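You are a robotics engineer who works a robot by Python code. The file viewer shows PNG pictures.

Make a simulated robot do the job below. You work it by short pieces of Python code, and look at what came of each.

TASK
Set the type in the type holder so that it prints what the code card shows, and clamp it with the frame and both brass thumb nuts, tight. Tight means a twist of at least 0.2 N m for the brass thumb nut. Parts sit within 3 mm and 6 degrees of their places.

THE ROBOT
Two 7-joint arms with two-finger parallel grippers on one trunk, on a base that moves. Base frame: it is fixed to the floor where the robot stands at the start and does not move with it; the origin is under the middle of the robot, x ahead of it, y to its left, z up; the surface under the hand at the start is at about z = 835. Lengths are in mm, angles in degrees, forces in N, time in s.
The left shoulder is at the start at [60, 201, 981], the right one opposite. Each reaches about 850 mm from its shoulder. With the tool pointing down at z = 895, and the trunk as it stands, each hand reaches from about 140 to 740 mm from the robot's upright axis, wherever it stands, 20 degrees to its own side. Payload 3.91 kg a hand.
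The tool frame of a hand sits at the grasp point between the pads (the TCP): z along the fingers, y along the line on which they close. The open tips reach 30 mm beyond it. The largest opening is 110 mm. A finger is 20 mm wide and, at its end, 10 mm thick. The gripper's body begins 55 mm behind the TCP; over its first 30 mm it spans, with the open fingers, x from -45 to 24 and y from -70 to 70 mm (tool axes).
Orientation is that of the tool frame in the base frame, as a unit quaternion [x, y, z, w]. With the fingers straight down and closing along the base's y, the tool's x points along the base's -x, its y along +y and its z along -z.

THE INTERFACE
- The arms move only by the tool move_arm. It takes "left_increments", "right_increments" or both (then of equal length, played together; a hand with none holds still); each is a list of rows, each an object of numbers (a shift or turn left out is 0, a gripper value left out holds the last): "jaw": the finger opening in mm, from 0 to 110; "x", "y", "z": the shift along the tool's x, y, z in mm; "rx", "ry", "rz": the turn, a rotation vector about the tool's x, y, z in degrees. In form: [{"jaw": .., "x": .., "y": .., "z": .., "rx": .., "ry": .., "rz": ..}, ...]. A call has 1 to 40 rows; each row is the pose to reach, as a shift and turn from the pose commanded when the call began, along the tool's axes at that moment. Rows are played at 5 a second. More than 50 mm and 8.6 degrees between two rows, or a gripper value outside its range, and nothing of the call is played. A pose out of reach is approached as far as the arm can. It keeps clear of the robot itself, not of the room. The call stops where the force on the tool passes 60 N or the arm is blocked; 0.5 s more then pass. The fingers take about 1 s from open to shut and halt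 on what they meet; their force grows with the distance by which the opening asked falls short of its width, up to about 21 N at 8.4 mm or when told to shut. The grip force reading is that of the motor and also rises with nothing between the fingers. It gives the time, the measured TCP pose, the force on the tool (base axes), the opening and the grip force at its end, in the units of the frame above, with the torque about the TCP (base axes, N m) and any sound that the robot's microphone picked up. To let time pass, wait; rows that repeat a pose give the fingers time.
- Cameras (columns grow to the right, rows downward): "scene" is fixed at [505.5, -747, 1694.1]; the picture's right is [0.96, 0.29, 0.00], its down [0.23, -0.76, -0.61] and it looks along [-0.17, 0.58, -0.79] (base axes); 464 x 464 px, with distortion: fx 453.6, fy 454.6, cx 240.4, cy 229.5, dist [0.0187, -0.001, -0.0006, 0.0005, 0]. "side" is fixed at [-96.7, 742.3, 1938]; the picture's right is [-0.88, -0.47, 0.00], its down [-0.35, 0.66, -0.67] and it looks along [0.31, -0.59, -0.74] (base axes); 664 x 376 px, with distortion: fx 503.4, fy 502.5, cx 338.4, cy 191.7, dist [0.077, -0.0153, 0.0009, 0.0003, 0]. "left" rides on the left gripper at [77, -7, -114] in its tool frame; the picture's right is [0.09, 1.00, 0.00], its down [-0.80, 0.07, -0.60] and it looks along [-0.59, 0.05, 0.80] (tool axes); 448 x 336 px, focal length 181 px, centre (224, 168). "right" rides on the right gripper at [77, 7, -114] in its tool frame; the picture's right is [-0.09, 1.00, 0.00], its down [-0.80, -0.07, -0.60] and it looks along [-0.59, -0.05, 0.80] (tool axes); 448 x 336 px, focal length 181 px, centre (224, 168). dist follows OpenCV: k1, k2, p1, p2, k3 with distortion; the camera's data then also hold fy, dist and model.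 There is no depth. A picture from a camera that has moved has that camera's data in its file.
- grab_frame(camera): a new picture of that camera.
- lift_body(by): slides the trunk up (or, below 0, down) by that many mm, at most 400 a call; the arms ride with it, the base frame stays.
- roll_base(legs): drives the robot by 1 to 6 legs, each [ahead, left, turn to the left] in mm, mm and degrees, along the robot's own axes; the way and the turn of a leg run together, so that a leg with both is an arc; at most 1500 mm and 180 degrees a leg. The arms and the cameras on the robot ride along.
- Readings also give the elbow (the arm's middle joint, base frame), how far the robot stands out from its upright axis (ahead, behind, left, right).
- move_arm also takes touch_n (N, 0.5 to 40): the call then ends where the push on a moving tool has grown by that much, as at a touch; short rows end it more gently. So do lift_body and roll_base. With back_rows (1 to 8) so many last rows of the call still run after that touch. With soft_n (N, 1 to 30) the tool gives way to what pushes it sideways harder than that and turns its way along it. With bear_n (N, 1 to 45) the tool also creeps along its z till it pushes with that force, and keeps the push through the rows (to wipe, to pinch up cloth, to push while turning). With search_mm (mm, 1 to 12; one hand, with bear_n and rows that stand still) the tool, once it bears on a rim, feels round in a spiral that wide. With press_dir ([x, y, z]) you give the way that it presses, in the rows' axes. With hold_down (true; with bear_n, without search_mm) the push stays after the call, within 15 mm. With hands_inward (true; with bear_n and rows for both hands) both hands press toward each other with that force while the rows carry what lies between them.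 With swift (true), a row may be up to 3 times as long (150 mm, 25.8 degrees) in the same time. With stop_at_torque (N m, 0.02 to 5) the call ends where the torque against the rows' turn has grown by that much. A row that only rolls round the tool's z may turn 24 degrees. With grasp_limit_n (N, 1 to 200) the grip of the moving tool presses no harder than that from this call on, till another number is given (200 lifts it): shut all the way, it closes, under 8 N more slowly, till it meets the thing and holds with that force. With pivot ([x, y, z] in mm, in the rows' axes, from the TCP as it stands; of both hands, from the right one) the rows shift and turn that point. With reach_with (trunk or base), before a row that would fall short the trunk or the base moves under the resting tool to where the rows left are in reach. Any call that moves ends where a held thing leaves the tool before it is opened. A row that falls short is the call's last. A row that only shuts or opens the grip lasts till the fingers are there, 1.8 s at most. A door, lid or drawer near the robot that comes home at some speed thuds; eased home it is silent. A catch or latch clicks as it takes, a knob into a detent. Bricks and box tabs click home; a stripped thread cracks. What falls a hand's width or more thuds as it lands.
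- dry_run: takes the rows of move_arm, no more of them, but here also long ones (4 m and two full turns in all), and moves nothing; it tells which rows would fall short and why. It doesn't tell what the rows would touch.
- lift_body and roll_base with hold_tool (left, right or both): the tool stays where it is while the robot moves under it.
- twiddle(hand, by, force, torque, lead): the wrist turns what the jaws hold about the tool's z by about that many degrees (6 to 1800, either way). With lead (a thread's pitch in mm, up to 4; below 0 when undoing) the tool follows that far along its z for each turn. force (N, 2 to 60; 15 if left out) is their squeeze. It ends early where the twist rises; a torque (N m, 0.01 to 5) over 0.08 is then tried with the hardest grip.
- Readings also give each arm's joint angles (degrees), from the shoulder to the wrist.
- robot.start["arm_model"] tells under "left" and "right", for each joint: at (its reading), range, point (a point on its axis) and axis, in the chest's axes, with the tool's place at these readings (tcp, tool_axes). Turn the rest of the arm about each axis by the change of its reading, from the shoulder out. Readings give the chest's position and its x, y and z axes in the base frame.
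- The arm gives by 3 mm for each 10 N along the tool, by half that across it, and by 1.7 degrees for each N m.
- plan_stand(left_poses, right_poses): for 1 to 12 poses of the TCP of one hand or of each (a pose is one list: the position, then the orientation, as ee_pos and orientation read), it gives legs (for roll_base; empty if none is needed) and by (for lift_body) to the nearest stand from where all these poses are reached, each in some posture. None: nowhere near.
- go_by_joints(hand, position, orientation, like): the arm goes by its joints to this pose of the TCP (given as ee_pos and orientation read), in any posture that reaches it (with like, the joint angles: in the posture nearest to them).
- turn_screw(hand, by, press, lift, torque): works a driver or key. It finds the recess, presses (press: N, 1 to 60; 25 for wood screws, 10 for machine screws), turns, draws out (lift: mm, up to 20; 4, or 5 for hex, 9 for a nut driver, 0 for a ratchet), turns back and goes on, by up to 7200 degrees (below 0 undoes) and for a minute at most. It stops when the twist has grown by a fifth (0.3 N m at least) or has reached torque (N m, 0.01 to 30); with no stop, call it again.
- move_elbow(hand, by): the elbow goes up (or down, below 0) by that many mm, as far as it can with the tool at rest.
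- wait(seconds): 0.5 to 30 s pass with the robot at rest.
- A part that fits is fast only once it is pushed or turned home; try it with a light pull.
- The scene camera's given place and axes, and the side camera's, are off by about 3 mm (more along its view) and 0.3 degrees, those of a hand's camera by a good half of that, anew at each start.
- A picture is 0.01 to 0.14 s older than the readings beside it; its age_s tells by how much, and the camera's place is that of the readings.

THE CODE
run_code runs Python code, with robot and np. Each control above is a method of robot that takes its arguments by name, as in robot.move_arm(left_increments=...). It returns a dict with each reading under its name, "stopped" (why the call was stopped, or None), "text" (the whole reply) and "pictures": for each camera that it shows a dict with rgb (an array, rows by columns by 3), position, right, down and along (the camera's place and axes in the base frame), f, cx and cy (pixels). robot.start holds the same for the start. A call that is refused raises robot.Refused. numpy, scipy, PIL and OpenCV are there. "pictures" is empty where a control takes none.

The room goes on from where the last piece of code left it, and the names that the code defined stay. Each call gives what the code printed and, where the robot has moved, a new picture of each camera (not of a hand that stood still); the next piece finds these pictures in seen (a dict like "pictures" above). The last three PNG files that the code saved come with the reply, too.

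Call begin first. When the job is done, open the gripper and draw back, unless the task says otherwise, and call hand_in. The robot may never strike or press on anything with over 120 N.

Request:
begin()

```text
The code runs in /workdir/runs/start0.
time_s: 0.0
left_ee_pos: [438.6, 84.4, 1103.9]
left_orientation: [0.0, 1.0, 0.0, -0.001]
left_ft_force: [0.2, -0.8, 0.0]
left_wrist_torque: [-0.01, 0.01, -0.02]
left_gripper_width: 110.0
left_grip_force: 0.0
left_joint angles: [-28.6, 22.4, 3.1, 75.7, -18.2, 92.6, 32.4]
left_elbow: [175.7, 251.6, 1294.8]
right_ee_pos: [365.2, -305.9, 1148.5]
right_orientation: [-0.001, 1.0, 0.001, 0.0]
right_ft_force: [0.1, 0.6, 0.5]
right_wrist_torque: [-0.04, -0.03, 0.03]
right_gripper_width: 109.9
right_grip_force: 0.0
right_joint angles: [14.1, -0.5, 19.6, 81.5, -20.1, 100.3, 2.2]
right_elbow: [55.2, -313.9, 1296.6]
trunk travel left (down, up): [-425.0, 165.0]
robot x, y, heading: [-1.9, 1.1, 0.1]
stands out: [489.0, 287.0, 326.0, 379.0]
chest position: [2.3, -1.4, 981.6]
chest axes: [[1.0, 0.0, -0.0014], [0.0, 1.0, 0.0005], [0.0014, -0.0005, 1.0]]
at 0 s; pictures: scene, right, left, side
```

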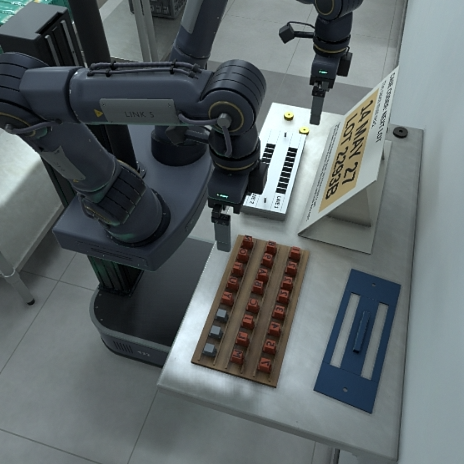

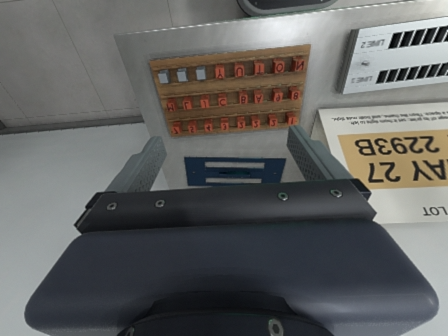

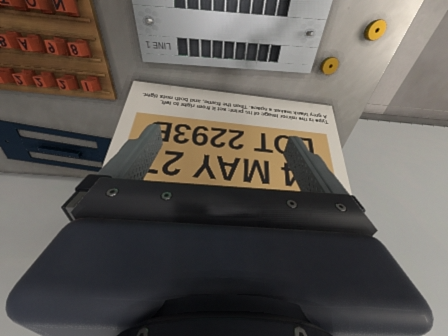

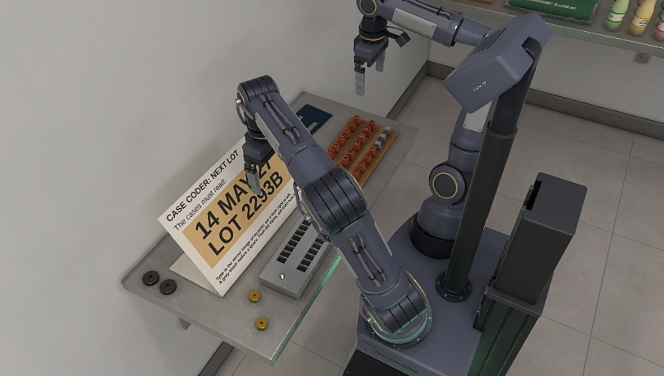

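```python
import numpy as np, cv2, json
from PIL import Image
s=robot.start
print(s.keys())
for k,v in s.items():
    if k not in('pictures','text'): print(k,v)
for c,p in s['pictures'].items():
    print(c,{k:v for k,v in p.items() if k!='rgb'})
def up(p,name,box=None,k=3):
    im=Image.fromarray(p['rgb'])
    if box: im=im.crop(box)
    im=im.resize((int(im.width*k),int(im.height*k)),Image.LANCZOS); im.save(name)
up(s['pictures']['scene'],'a.png',(150,50,440,440),3.5)
up(s['pictures']['left'],'b.png',None,3)
up(s['pictures']['side'],'c.png',(110,90,420,370),4)
```

```text
dict_keys(['stopped', 'text', 'time_s', 'left_ee_pos', 'left_orientation', 'left_ft_force', 'left_wrist_torque', 'left_gripper_width', 'left_grip_force', 'left_joint angles', 'left_elbow', 'right_ee_pos', 'right_orientation', 'right_ft_force', 'right_wrist_torque', 'right_gripper_width', 'right_grip_force', 'right_joint angles', 'right_elbow', 'trunk travel left (down, up)', 'robot x, y, heading', 'stands out', 'chest position', 'chest axes', 'pictures', 'arm_model'])
stopped None
time_s 0.0
left_ee_pos [438.6, 84.4, 1103.9]
left_orientation [0.0, 1.0, 0.0, -0.001]
left_ft_force [0.2, -0.8, 0.0]
left_wrist_torque [-0.01, 0.01, -0.02]
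left_gripper_width 110.0
left_grip_force 0.0
left_joint angles [-28.6, 22.4, 3.1, 75.7, -18.2, 92.6, 32.4]
left_elbow [175.7, 251.6, 1294.8]
right_ee_pos [365.2, -305.9, 1148.5]
right_orientation [-0.001, 1.0, 0.001, 0.0]
right_ft_force [0.1, 0.6, 0.5]
right_wrist_torque [-0.04, -0.03, 0.03]
right_gripper_width 109.9
right_grip_force 0.0
right_joint angles [14.1, -0.5, 19.6, 81.5, -20.1, 100.3, 2.2]
right_elbow [55.2, -313.9, 1296.6]
trunk travel left (down, up) [-425.0, 165.0]
robot x, y, heading [-1.9, 1.1, 0.1]
stands out [489.0, 287.0, 326.0, 379.0]
chest position [2.3, -1.4, 981.6]
chest axes [[1.0, 0.0, -0.0014], [0.0, 1.0, 0.0005], [0.0014, -0.0005, 1.0]]
arm_model {'left': {'at': [-28.6, 22.4, 3.06, 75.74, -18.19, 92.58, 32.42], 'range': [[-129.0, 129.0], [-84.0, 118.0], [-147.0, 147.0], [2.0, 152.0], [-164.0, 164.0], [-115.0, 115.0], [-172.0, 172.0]], 'point': [[58.8, 146.6, -150.9], [58.6, 201.9, 0.2], [92.4, 216.7, 94.7], [171.3, 251.3, 315.0], [255.5, 197.8, 319.7], [434.4, 84.2, 329.6], [434.5, 84.1, 259.6]], 'axis': [[-0.0013, 0.3434, 0.9392], [0.4791, 0.8246, -0.3008], [-0.3333, -0.1461, -0.9314], [0.5218, 0.7943, -0.3113], [-0.8432, 0.5356, -0.0468], [0.5361, 0.8441, 0.0006], [-0.0018, 0.0005, 1.0]], 'slides': [False, False, False, False, False, False, False], 'tcp': [434.7, 84.1, 124.6], 'tool_axes': [[-1.0, 0.0, -0.0018], [0.0, 1.0, -0.0005], [0.0018, -0.0005, -1.0]]}, 'right': {'at': [14.06, -0.51, 19.61, 81.55, -20.1, 100.27, 2.18], 'range': [[-129.0, 129.0], [-84.0, 118.0], [-147.0, 147.0], [2.0, 152.0], [-164.0, 164.0], [-115.0, 115.0], [-172.0, 172.0]], 'point': [[58.8, -145.8, -150.8], [58.6, -200.9, 0.4], [57.6, -235.5, 95.7], [55.3, -316.0, 318.2], [153.4, -312.3, 336.2], [361.9, -304.5, 374.4], [362.1, -304.5, 304.4]], 'axis': [[0.0013, 0.3425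, -0.9396], [0.2425, 0.9114, 0.3325], [-0.01, -0.3404, 0.9402], [-0.0971, 0.9362, 0.3379], [0.983, 0.037, 0.1802], [-0.0376, 0.9993, -0.0001], [0.0019, 0.0, -1.0]], 'slides': [False, False, False, False, False, False, False], 'tcp': [362.3, -304.5, 169.4], 'tool_axes': [[-1.0, 0.0005, -0.0019], [0.0005, 1.0, 0.0], [0.0019, 0.0, -1.0]]}}
scene {'position': array([ 505.5, -747. , 1694.1]), 'right': array([0.9579, 0.2872, 0.    ]), 'down': array([ 0.228 , -0.7605, -0.608 ]), 'along': array([-0.1746,  0.5824, -0.7939]), 'f': 453.6, 'cx': 240.4, 'cy': 229.5, 'fy': 454.6, 'dist': array([ 0.0187, -0.001 , -0.0006,  0.0005,  0.    ]), 'model': 'radial', 'age_s': 0.054}
right {'position': array([ 287. , -297.2, 1263.7]), 'right': array([ 8.800e-02,  9.961e-01, -3.000e-04]), 'down': array([ 0.8019, -0.0707,  0.5933]), 'along': array([ 0.5909, -0.0523, -0.805 ]), 'f': 180.8, 'cx': 224.0, 'cy': 168.0, 'age_s': 0.034}
left {'position': array([ 361.3,   77.3, 1218.6]), 'right': array([-8.690e-02,  9.962e-01,  2.000e-04]), 'down': array([0.8026, 0.0699, 0.5924]), 'along': array([ 0.5902,  0.0517, -0.8057]), 'f': 180.8, 'cx': 224.0, 'cy': 168.0, 'age_s': 0.042}
side {'position': array([ -96.7,  742.3, 1938. ]), 'right': array([-0.8833, -0.4689,  0.    ]), 'down': array([-0.3477,  0.6551, -0.6708]), 'along': array([ 0.3145, -0.5925, -0.7417]), 'f': 503.4, 'cx': 338.4, 'cy': 191.7, 'fy': 502.5, 'dist': array([ 0.077 , -0.0153,  0.0009,  0.0003,  0.    ]), 'model': 'radial', 'age_s': 0.072}
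at 0 s; pictures: a.png, b.png, c.png
```

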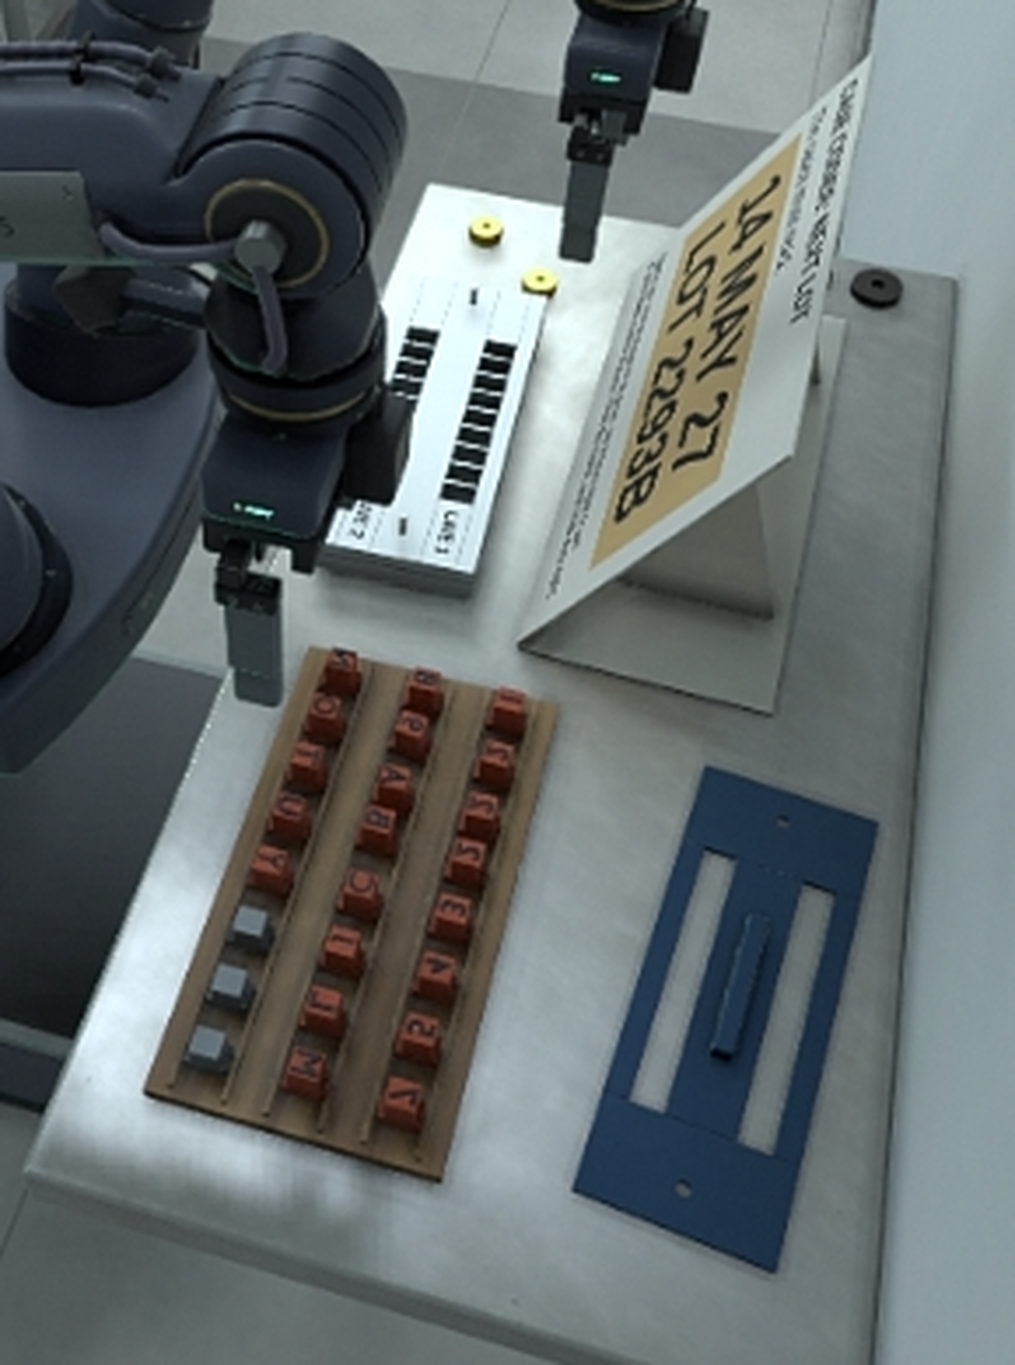

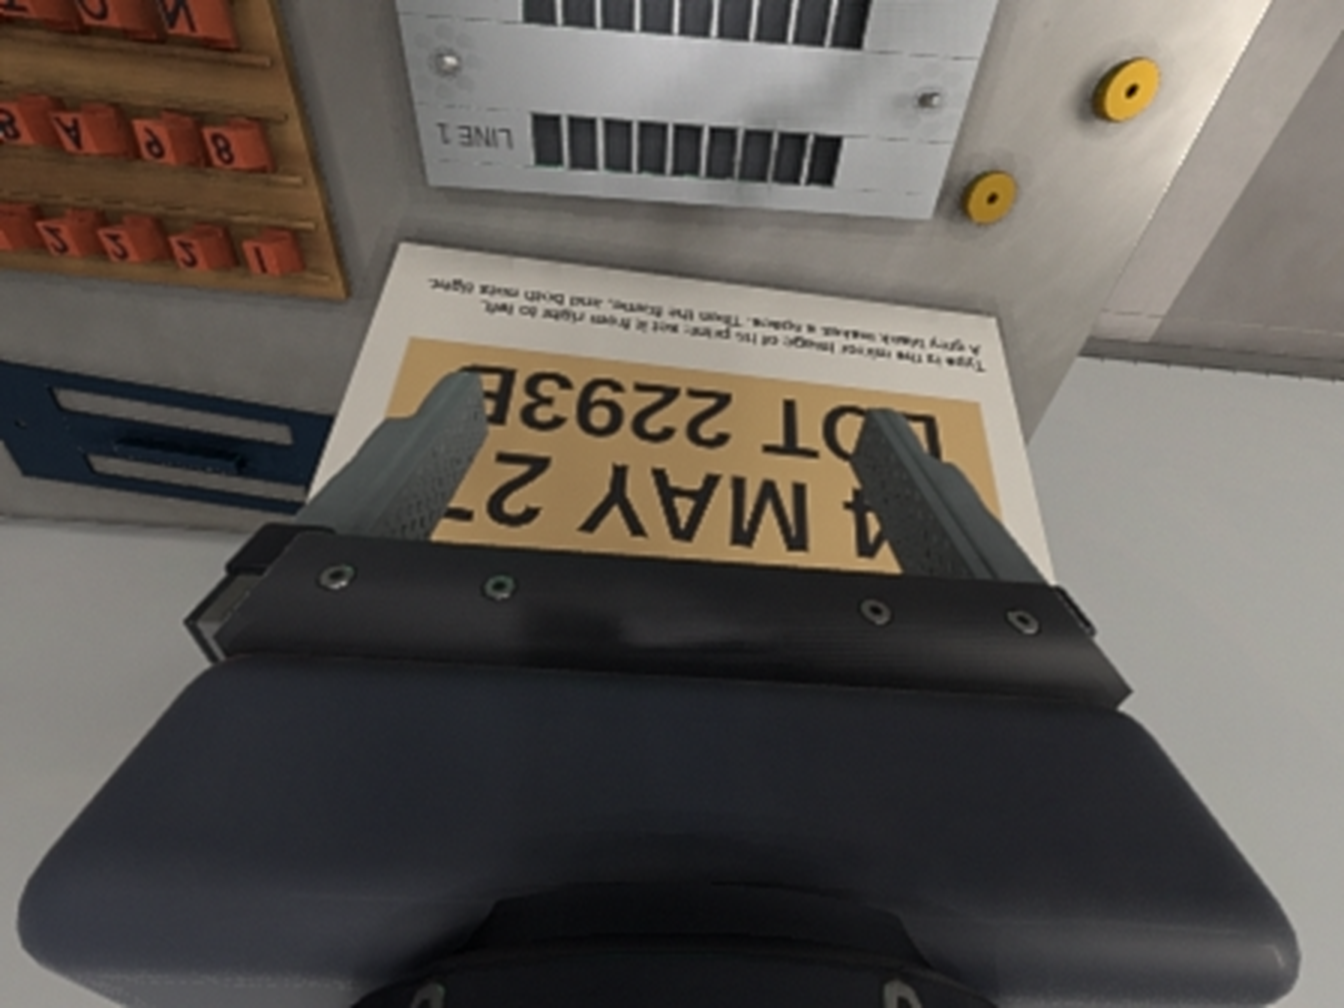

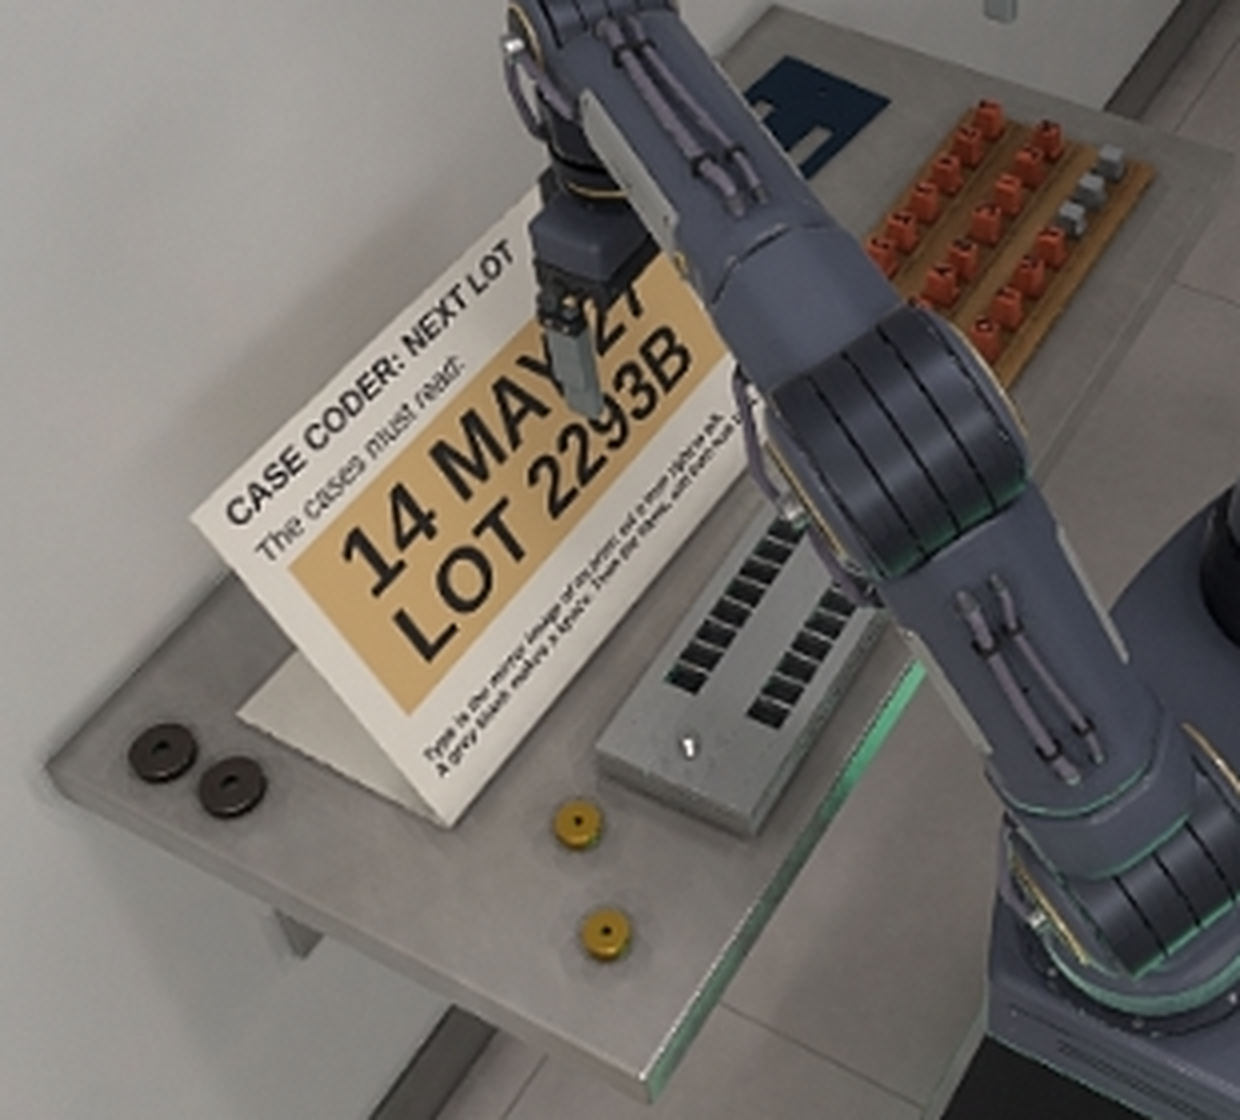

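```python
from scipy.spatial.transform import Rotation as Rot
from PIL import ImageDraw
def proj(p,P):
    P=np.asarray(P,float); d=P-p['position']
    x=d@p['right']; y=d@p['down']; z=d@p['along']
    x=x/z;y=y/z
    if 'dist' in p and p['dist'] is not None:
        k1,k2,p1,p2,k3=p['dist']; r2=x*x+y*y; f=1+k1*r2+k2*r2**2+k3*r2**3
        x,y=x*f+2*p1*x*y+p2*(r2+2*x*x), y*f+p1*(r2+2*y*y)+2*p2*x*y
    return np.stack([p['cx']+p['f']*x,p['cy']+p.get('fy',p['f'])*y],-1)
def ray(p,uv):
    u,v=uv
    x=(u-p['cx'])/p['f']; y=(v-p['cy'])/p.get('fy',p['f'])
    if 'dist' in p and p['dist'] is not None:
        q=cv2.undistortPoints(np.array([[[x,y]]],float),np.eye(3),np.array(p['dist'],float))[0,0]; x,y=q
    d=x*p['right']+y*p['down']+p['along']; return d/np.linalg.norm(d)
def onz(p,uv,z):
    d=ray(p,uv); t=(z-p['position'][2])/d[2]; return p['position']+t*d
def tri(obs):
    A=np.zeros((3,3));b=np.zeros(3)
    for p,uv in obs:
        d=ray(p,uv);M=np.eye(3)-np.outer(d,d);A+=M;b+=M@p['position']
    X=np.linalg.solve(A,b)
    return X,[np.round(proj(p,X)-np.array(uv),1) for p,uv in obs]
def ortho(p,xr,yr,z,s=3,name=None,grid=20):
    # picture: up=+x, left=+y
    xs=np.arange(xr[1],xr[0],-1/s); ys=np.arange(yr[1],yr[0],-1/s)
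    X,Y=np.meshgrid(xs,ys,indexing='ij')
    uv=proj(p,np.stack([X,Y,np.full_like(X,z)],-1)).astype(np.float32)
    im=cv2.remap(p['rgb'],uv[...,0]-0.5,uv[...,1]-0.5,cv2.INTER_CUBIC)
    I=Image.fromarray(im)
    if grid:
        D=ImageDraw.Draw(I)
        for x in range(int(np.ceil(xr[0]/grid))*grid,int(xr[1])+1,grid):
            r=(xr[1]-x)*s; D.line([(0,r),(8,r)],fill=(0,255,0)); D.text((10,r-5),str(x),fill=(0,255,0))
            for y in range(int(np.ceil(yr[0]/grid))*grid,int(yr[1])+1,grid):
                c=(yr[1]-y)*s; D.line([(c-2,r),(c+2,r)],fill=(0,255,0));D.line([(c,r-2),(c,r+2)],fill=(0,255,0))
        for y in range(int(np.ceil(yr[0]/grid))*grid,int(yr[1])+1,grid):
            c=(yr[1]-y)*s; D.text((c-10,2),str(y),fill=(0,255,0))
    if name: I.save(name)
    return I
P0=s['pictures']
ortho(P0['scene'],(220,720),(-500,350),835,1.6,'a.png',50)
ortho(P0['left'],(250,550),(-200,300),860,2.6,'b.png',20)
ortho(P0['right'],(250,650),(-480,0),860,2.6,'c.png',20)
```

```text
at 0 s; pictures: a.png, b.png, c.png
```

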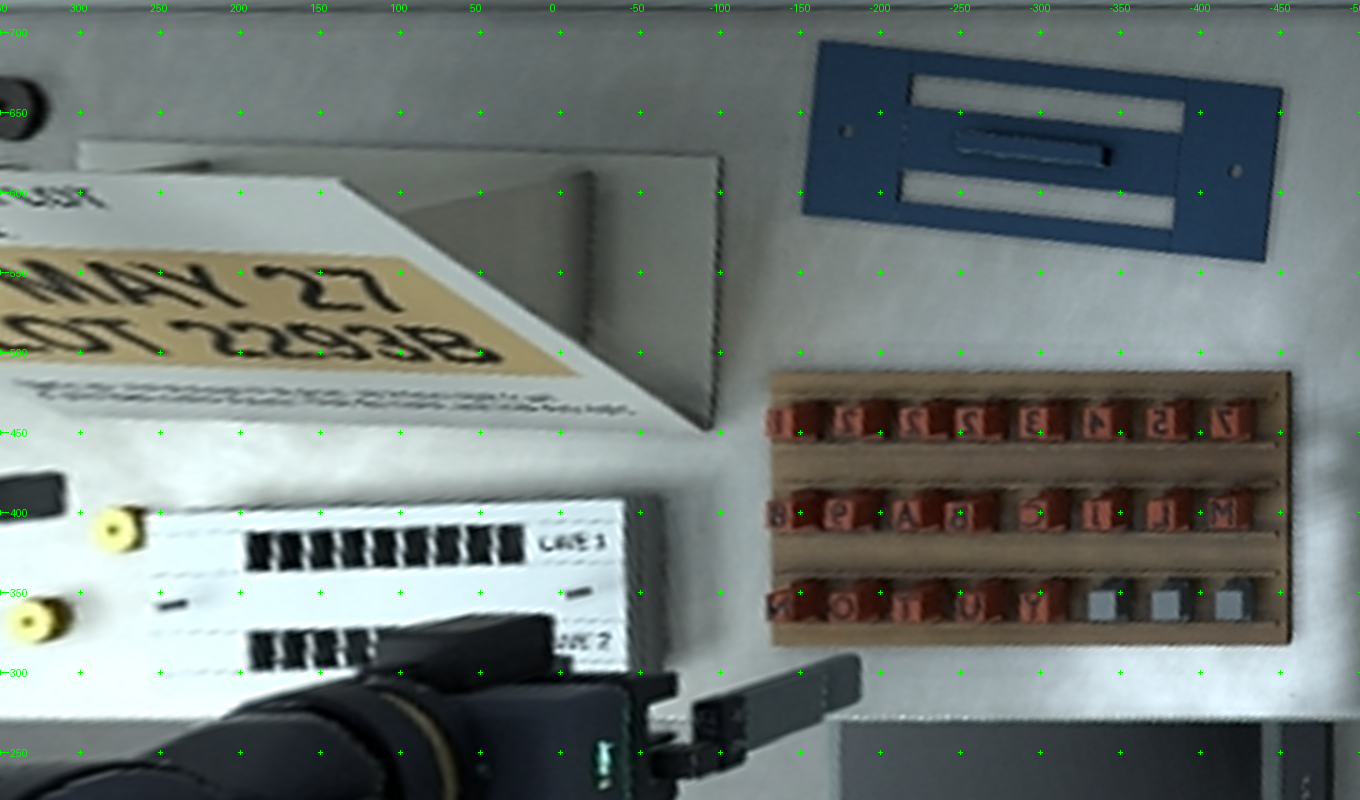

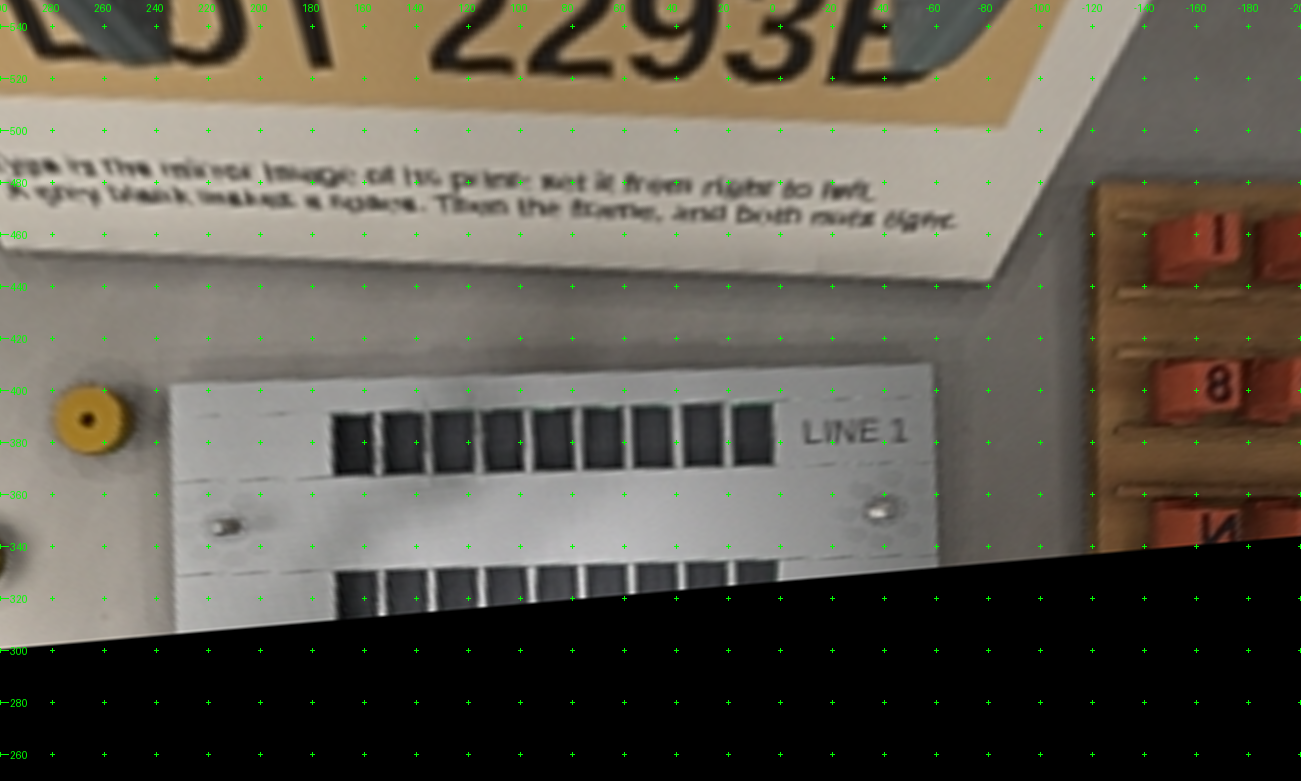

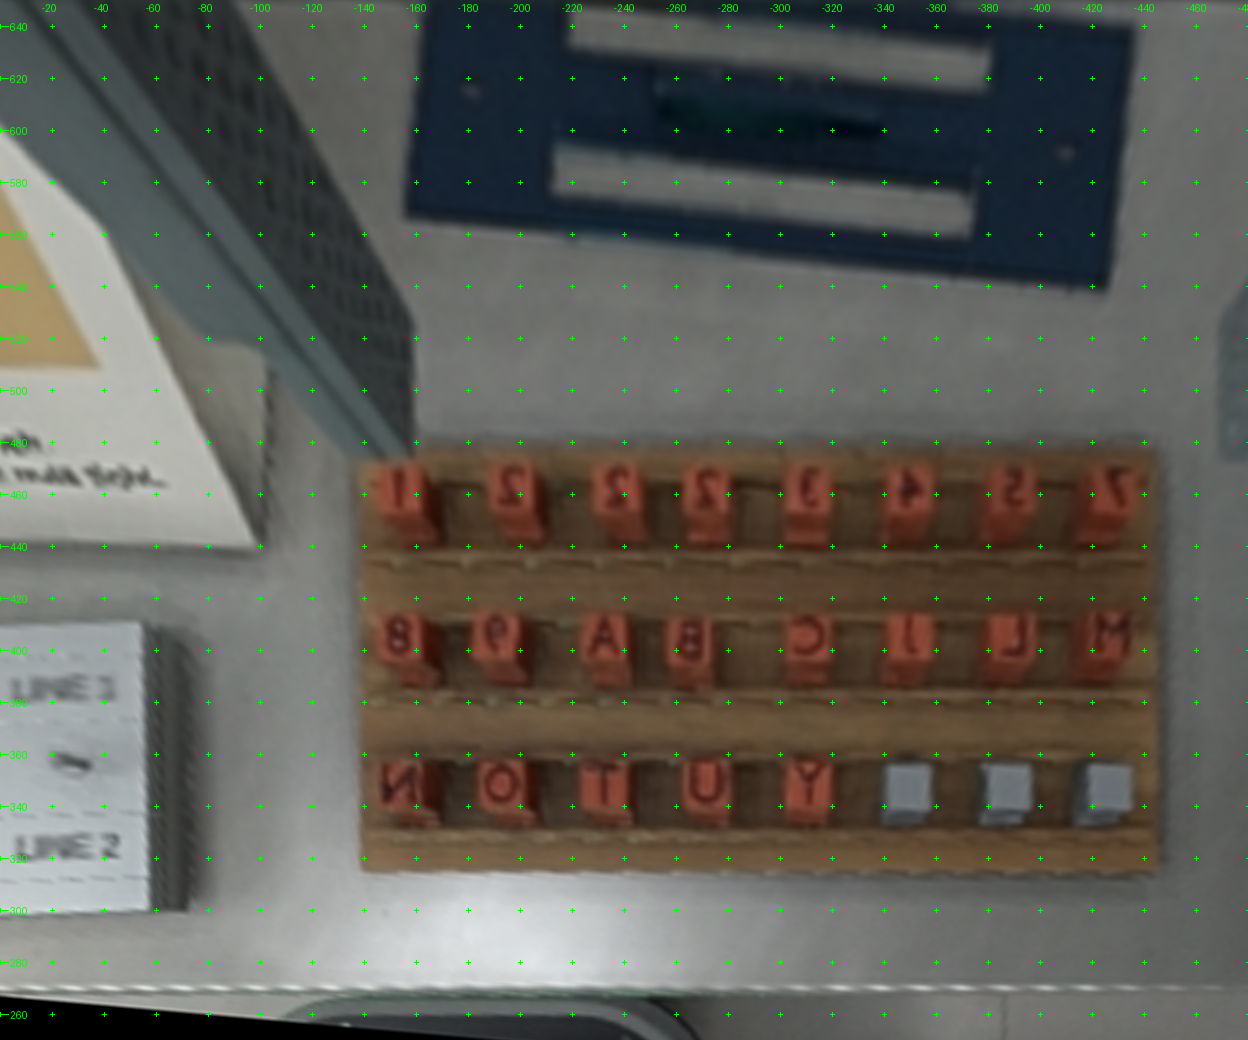

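```python
LOG=[]
last=dict(s)
def Rq(q): return Rot.from_quat(q).as_matrix()
def meas(h,r=None):
    r=r or last
    return np.array(r[h+'_ee_pos'],float),Rq(r[h+'_orientation'])
cmd={h:meas(h) for h in('left','right')}
R0=np.diag([-1.,1,-1])
def Rz(a): return Rot.from_euler('z',a,degrees=True).as_matrix()
def Rdown(yaw=0,tilt=0):
    # yaw about base z; tilt about the tool's y
    return Rz(yaw)@R0@Rot.from_euler('y',tilt,degrees=True).as_matrix()
def mkrows(h,way,step=35,astep=7.5,jaw=None,hold=0):
    p0,Ra=cmd[h]; rows=[]; pc,Rc=p0,Ra
    for (p,R) in way:
        p=np.array(p,float); R=Rc if R is None else R
        rv=Rot.from_matrix(Rc.T@R).as_rotvec()
        n=int(max(1,np.ceil(np.linalg.norm(p-pc)/step),np.ceil(np.degrees(np.linalg.norm(rv))/astep)))
        for i in range(1,n+1):
            pi=pc+(p-pc)*i/n; Ri=Rc@Rot.from_rotvec(rv*i/n).as_matrix()
            d=Ra.T@(pi-p0); w=np.degrees(Rot.from_matrix(Ra.T@Ri).as_rotvec())
            row=dict(x=float(d[0]),y=float(d[1]),z=float(d[2]),rx=float(w[0]),ry=float(w[1]),rz=float(w[2]))
            if jaw is not None: row['jaw']=float(jaw)
            rows.append(row)
        pc,Rc=p,R
    rows+= [dict(rows[-1]) for _ in range(hold)]
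    return rows,(pc,Rc)
def brief(h,r=None):
    r=r or last
    p,R=meas(h,r); 
    e=np.degrees(Rot.from_matrix(R@cmd[h][1].T).as_rotvec())
    print(h,'t',r['time_s'],'pos',p,'err',np.round(p-cmd[h][0],1),np.round(e,2),'F',r[h+'_ft_force'],'T',r[h+'_wrist_torque'],'w',r[h+'_gripper_width'],'g',r[h+'_grip_force'],'stop',r['stopped'])
def upd(r):
    global last
    last=dict(last); last.update(r); LOG.append(r.get('text')); return r
def go(h,way,step=35,astep=7.5,jaw=None,hold=0,quiet=False,**kw):
    rows,end=mkrows(h,way,step,astep,jaw,hold)
    r=upd(robot.move_arm(**{h+'_increments':rows},**kw))
    cmd[h]=end
    if not quiet or r['stopped']: brief(h)
    if r['stopped']: cmd[h]=(meas(h)[0],end[1] if np.degrees(Rot.from_matrix(meas(h)[1].T@end[1]).magnitude())<1.5 else meas(h)[1])
    return r
def dry(h,way):
    rows,end=mkrows(h,way,200,45)
    r=robot.dry_run(**{h+'_increments':rows}); return r['text']
def snap(c):
    r=robot.grab_frame(camera=c); return r['pictures'][c]
print(dry('left',[([380,90,1000],Rdown(0))]))
print(dry('right',[([400,-290,960],Rdown(0))]))
```

```text
every row is in reach
every row is in reach
at 0 s; pictures: scene, side
```

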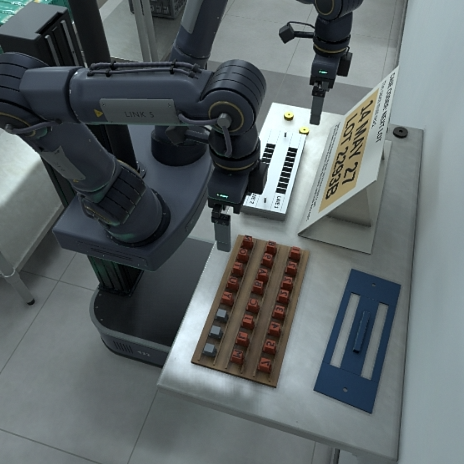

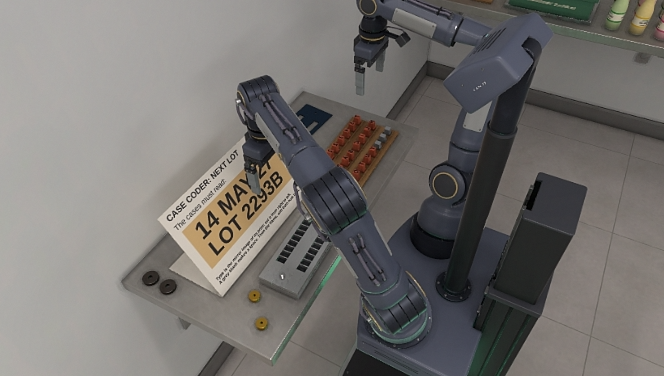

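```python
print(tri([(P0['scene'],(150+790/3.5,50+456/3.5)),(P0['right'],(448,222))]))
print(tri([(P0['scene'],(150+870/3.5,50+55/3.5)),(P0['side'],(110+190/4,90+517/4))]))
r=go('left',[([370,90,970],Rdown(0))],hold=2)
print(r['text'])
r=go('right',[([400,-290,970],Rdown(0))],hold=2)
V={}
V['L1']=snap('left');V['R1']=snap('right')
up(V['L1'],'a.png',(0,0,448,220),3);up(V['R1'],'b.png',(0,0,448,220),3)
```

```text
(array([ 562.8069838 ,  -19.87839388, 1058.67916822]), [array([ -4.6, -27.1]), array([-50.7,  -7.9])])
(array([ 589.69493007,  302.68062283, 1061.12709421]), [array([ 0.4, -0.2]), array([0.4, 0.2])])
left t 2.3 pos [368.7  89.1 969.9] err [-1.3 -0.9 -0.1] [0.11 0.11 0.  ] F [0.3, 0.1, 0.0] T [0.02, -0.01, 0.0] w 110.0 g 0.0 stop None
time_s: 2.3
left_ee_pos: [368.7, 89.1, 969.9]
left_orientation: [0.0, 1.0, 0.001, -0.001]
left_ft_force: [0.3, 0.1, 0.0]
left_mean force: [0.14, -0.14, -0.44]
left_wrist_torque: [0.02, -0.01, 0.0]
left_gripper_width: 110.0
left_grip_force: 0.0
left_joint angles: [-27.3, 16.6, 2.2, 108.4, -19.7, 66.5, 39.2]
left_elbow: [146.0, 272.1, 1301.4]
right_ee_pos: [365.1, -305.7, 1148.8]
right_orientation: [-0.001, 1.0, 0.001, 0.0]
right_ft_force: [-0.1, 0.1, -0.1]
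right_mean force: [0.07, 0.09, 0.07]
right_wrist_torque: [-0.04, -0.03, -0.01]
right_gripper_width: 109.9
right_grip_force: 0.0
right_joint angles: [14.0, -0.5, 19.6, 81.4, -20.1, 100.4, 2.2]
right_elbow: [55.2, -313.9, 1296.6]
left joints allow a turn about the tool's z of: [220.0, -140.0]
trunk travel left (down, up): [-425.0, 165.0]
robot x, y, heading: [-1.9, 1.1, 0.1]
stands out: [422.0, 287.0, 341.0, 379.0]
chest position: [2.1, -1.3, 981.6]
chest axes: [[1.0, 0.0, -0.0012], [0.0, 1.0, 0.0004], [0.0012, -0.0004, 1.0]]
right t 4.7 pos [ 400.6 -290.5  971. ] err [ 0.6 -0.5  1. ] [0.11 0.   0.11] F [0.0, 0.2, -0.4] T [0.02, 0.01, 0.03] w 109.9 g 0.0 stop None
at 5 s; pictures: scene, right, left, side, a.png, b.png
```

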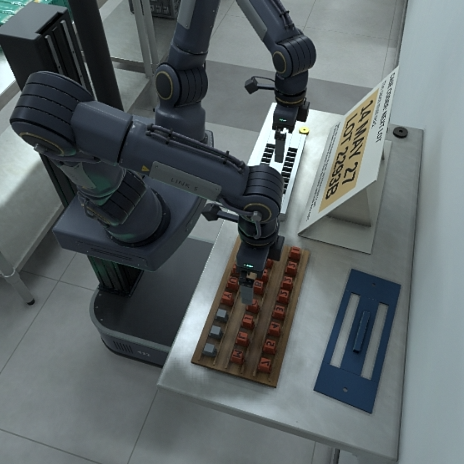

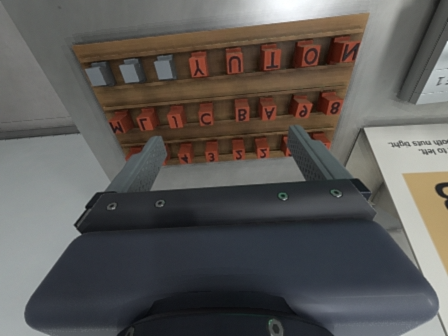

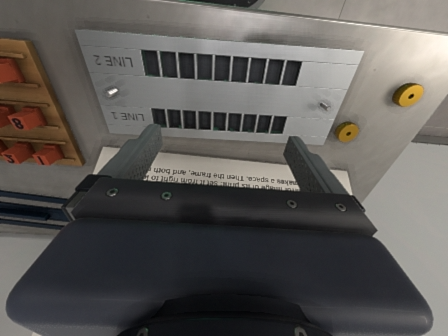

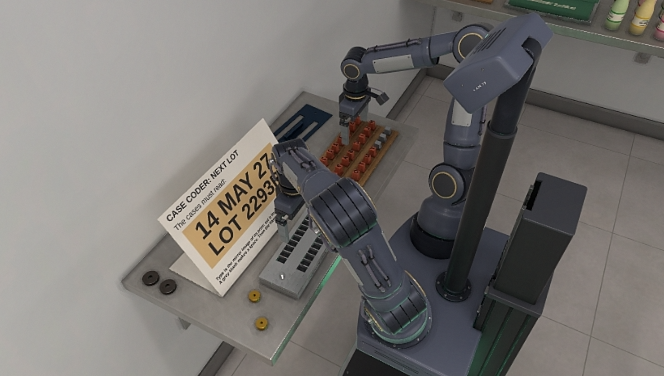

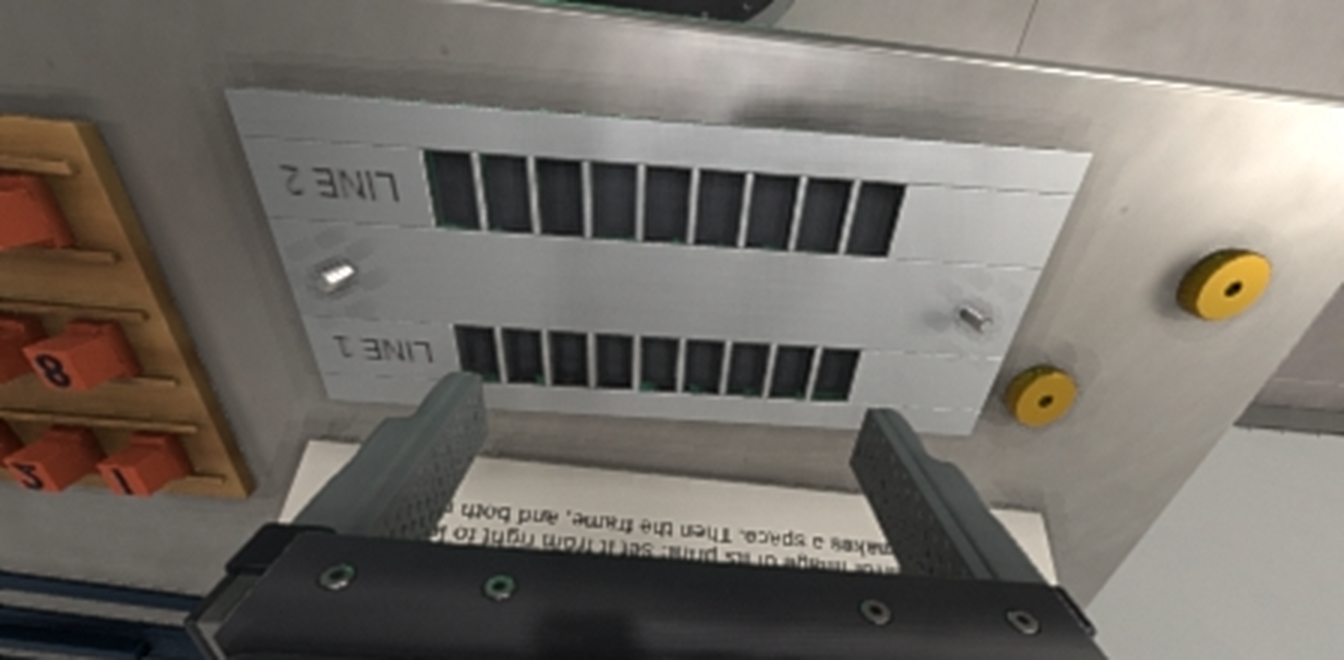

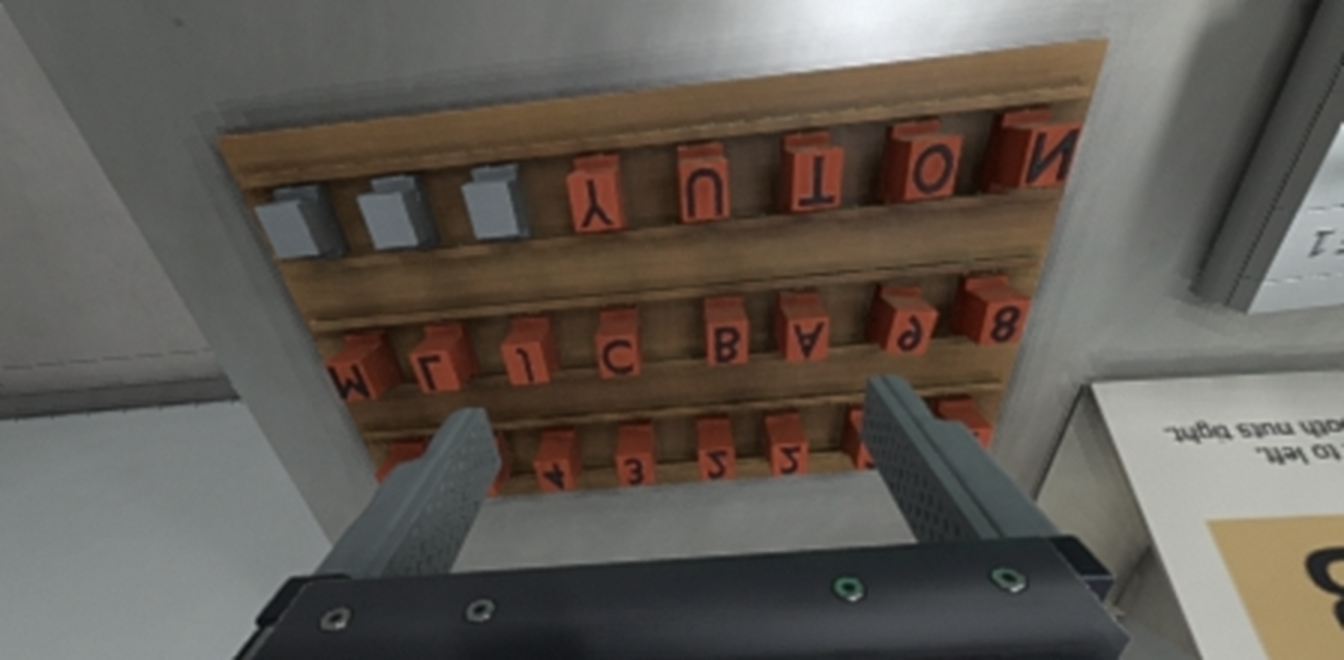

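```python
print(dry('left',[([330,400,1050],Rdown(0))]))
for yaw in(-90,90):
    print(yaw,dry('right',[([400,-290,970],Rdown(yaw)),([460,-430,890],None),([345,-430,890],None),([345,-150,890],None),([320,170,890],None),([385,170,890],None)]))
r=go('left',[([330,400,1050],Rdown(0))],hold=1)
r=go('right',[([400,-290,950],Rdown(-90))],hold=2)
print(r['text'])
V['R2']=snap('right');up(V['R2'],'b.png',(0,0,448,220),3)
```

```text
every row is in reach
-90 right hand would fall short: row 7, 8, 9 (row 7: the arm would meet the other arm; short by 24.0 mm and 0.0 degrees; no clear posture reaches the last pose from here; it does with the base 100.0 mm ahead and 0.0 to the left; it does with the tool turned by [-15.0, 0.0, 0.0] degrees about the base axes; with reach_with the robot looks for a place from which the rows are in reach)
90 right hand would fall short: row 7, 8, 9 (row 7: the arm would meet the other arm; short by 24.0 mm and 0.0 degrees; no clear posture reaches the last pose from here; it does with the base 100.0 mm ahead and 0.0 to the left; it does with the tool turned by [0.0, -30.0, 0.0] degrees about the base axes; with reach_with the robot looks for a place from which the rows are in reach)
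left t 7.3 pos [ 328.4  402.4 1050.5] err [-1.6  2.4  0.5] [0.   0.11 0.  ] F [0.2, -0.6, -0.1] T [0.0, 0.01, -0.04] w 110.0 g 0.2 stop None
right t 10.4 pos [ 400.7 -289.2  952.9] err [0.7 0.8 2.9] [-0.08 -0.08 -0.  ] F [0.0, 0.2, -0.5] T [-0.01, 0.04, 0.0] w 109.9 g 0.1 stop None
time_s: 10.4
left_ee_pos: [328.5, 402.2, 1050.4]
left_orientation: [0.0, 1.0, 0.0, -0.001]
left_ft_force: [-0.7, -0.1, -1.3]
left_mean force: [-0.11, 0.1, 0.38]
left_wrist_torque: [0.05, 0.01, 0.02]
left_gripper_width: 110.0
left_grip_force: 0.1
left_joint angles: [-2.7, -5.2, -20.0, 96.7, -21.1, 82.5, -15.6]
left_elbow: [30.0, 317.1, 1295.9]
right_ee_pos: [400.7, -289.2, 952.9]
right_orientation: [0.707, 0.707, 0.0, 0.001]
right_ft_force: [0.0, 0.2, -0.5]
right_mean force: [0.02, 0.19, -0.1]
right_wrist_torque: [-0.01, 0.04, 0.0]
right_gripper_width: 109.9
right_grip_force: 0.1
right_joint angles: [8.6, 10.0, 5.5, 106.2, -23.4, 64.5, 97.2]
right_elbow: [118.8, -322.8, 1292.6]
right joints allow a turn about the tool's z of: [70.0, -280.0]
trunk travel left (down, up): [-425.0, 165.0]
robot x, y, heading: [-1.9, 1.1, 0.1]
stands out: [470.0, 287.0, 472.0, 388.0]
chest position: [0.7, 0.9, 980.5]
chest axes: [[1.0, 0.0, -0.0011], [0.0, 1.0, -0.0002], [0.0011, 0.0002, 1.0]]
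at 10 s; pictures: scene, right, left, side, b.png
```

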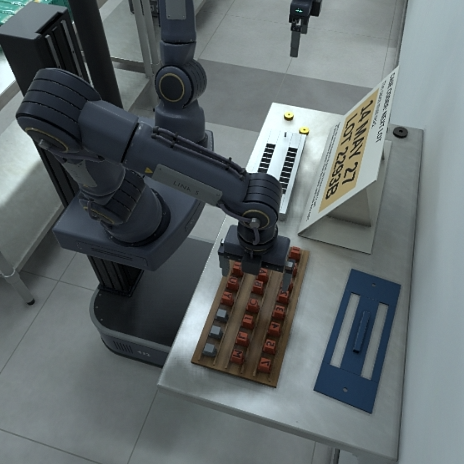

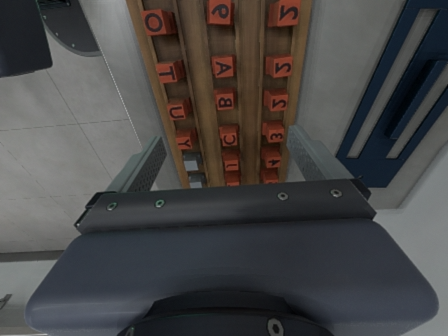

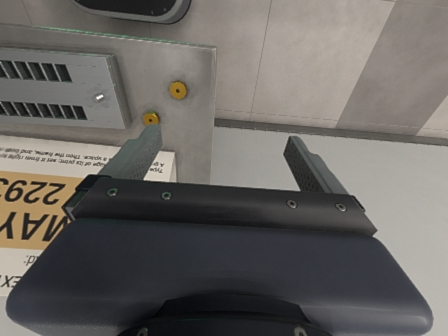

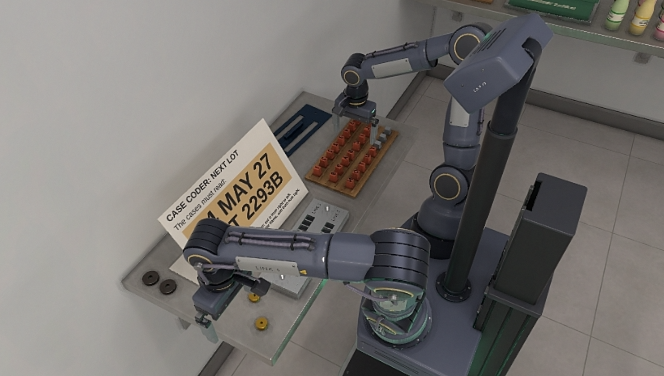

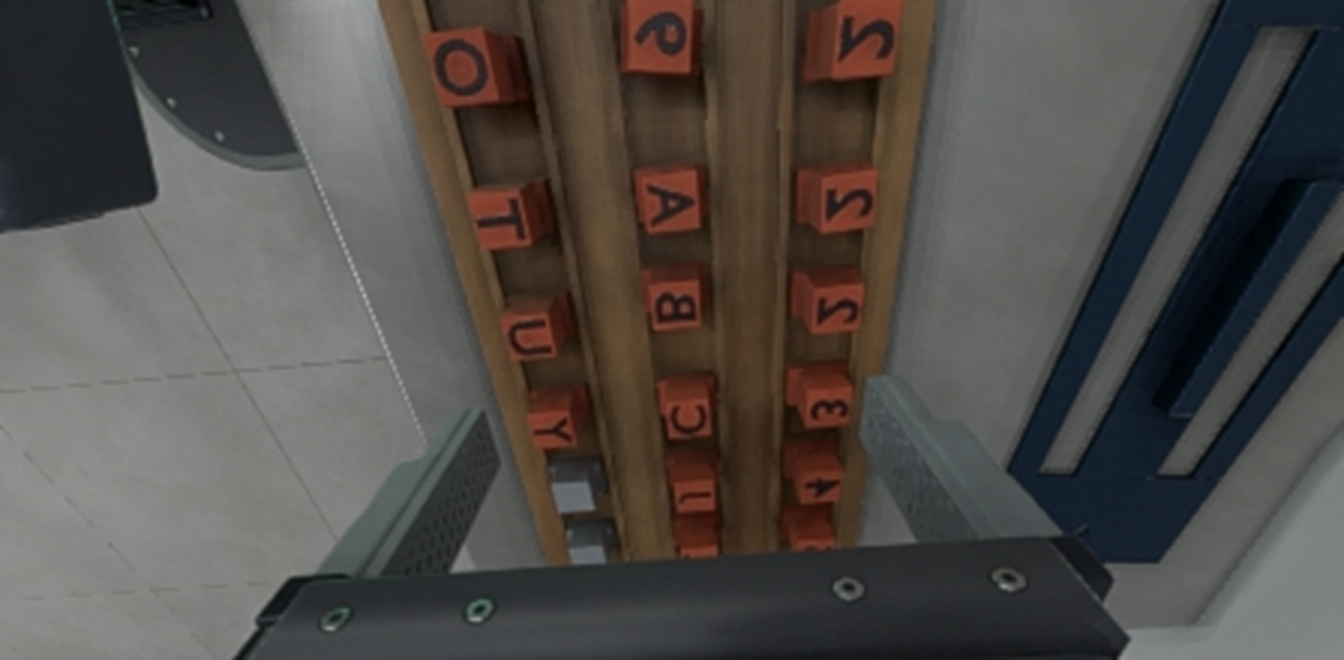

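```python
def sync(h): cmd[h]=meas(h)
def mv(h,way,tol=0.35,it=3,quiet=False,**kw):
    sync(h)
    r=go(h,way,quiet=True,**kw)
    p,R=cmd[h]
    if r['stopped']: return r
    for i in range(it):
        pm,Rm=meas(h)
        if np.linalg.norm(pm-p)<tol and np.degrees(Rot.from_matrix(Rm.T@R).magnitude())<0.2: break
        sync(h); r=go(h,[(p,R)],quiet=True,hold=1)
        if r['stopped']: break
    if not quiet: brief(h)
    return r
RW=Rdown(-90)
sync('right')
print(dry('right',[([345,-150,930],None),([320,0,930],None),([320,170,890],None),([385,170,890],None),([385,0,890],None),([352,87,890],None)]))
T={}
for i,(x,y) in enumerate([(400,-420),(400,-360),(400,-300),(400,-240),(400,-180)]):
    mv('right',[([x,y,925],RW)],hold=1)
    T[i]=snap('right')
ims=[np.array(ortho(T[i],(320,490),(-450,-130),868,3,None,20)) for i in (0,2,4)]
for n,i in zip('abc',ims): Image.fromarray(i).save(n+'.png')
```

```text
every row is in reach
right t 13.4 pos [ 399.4 -418.4  924.7] err [-0.6  1.6 -0.3] [ 0.08 -0.08 -0.16] F [0.4, 0.1, 0.0] T [-0.05, -0.02, 0.01] w 109.9 g 0.1 stop None
right t 16.5 pos [ 400.1 -359.7  924.7] err [ 0.1  0.3 -0.3] [ 0.32  0.16 -0.08] F [0.1, -0.5, -0.3] T [0.02, 0.01, -0.01] w 109.9 g 0.1 stop None
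right t 19.1 pos [ 400.8 -300.5  925.7] err [ 0.8 -0.5  0.7] [ 0.   -0.16 -0.  ] F [0.4, 0.3, -0.5] T [0.0, 0.0, -0.01] w 109.9 g 0.0 stop None
right t 22.0 pos [ 400.1 -240.1  924.6] err [ 0.1 -0.1 -0.4] [ 0.08 -0.41 -0.16] F [0.0, 0.1, 0.5] T [0.0, -0.02, 0.01] w 109.9 g 0.0 stop None
right t 24.9 pos [ 399.2 -180.8  925.4] err [-0.8 -0.8  0.4] [-0.32 -0.16 -0.16] F [0.4, 0.6, 1.0] T [0.0, -0.02, -0.01] w 109.9 g 0.2 stop None
at 25 s; pictures: scene, right, side, a.png, b.png, c.png
```

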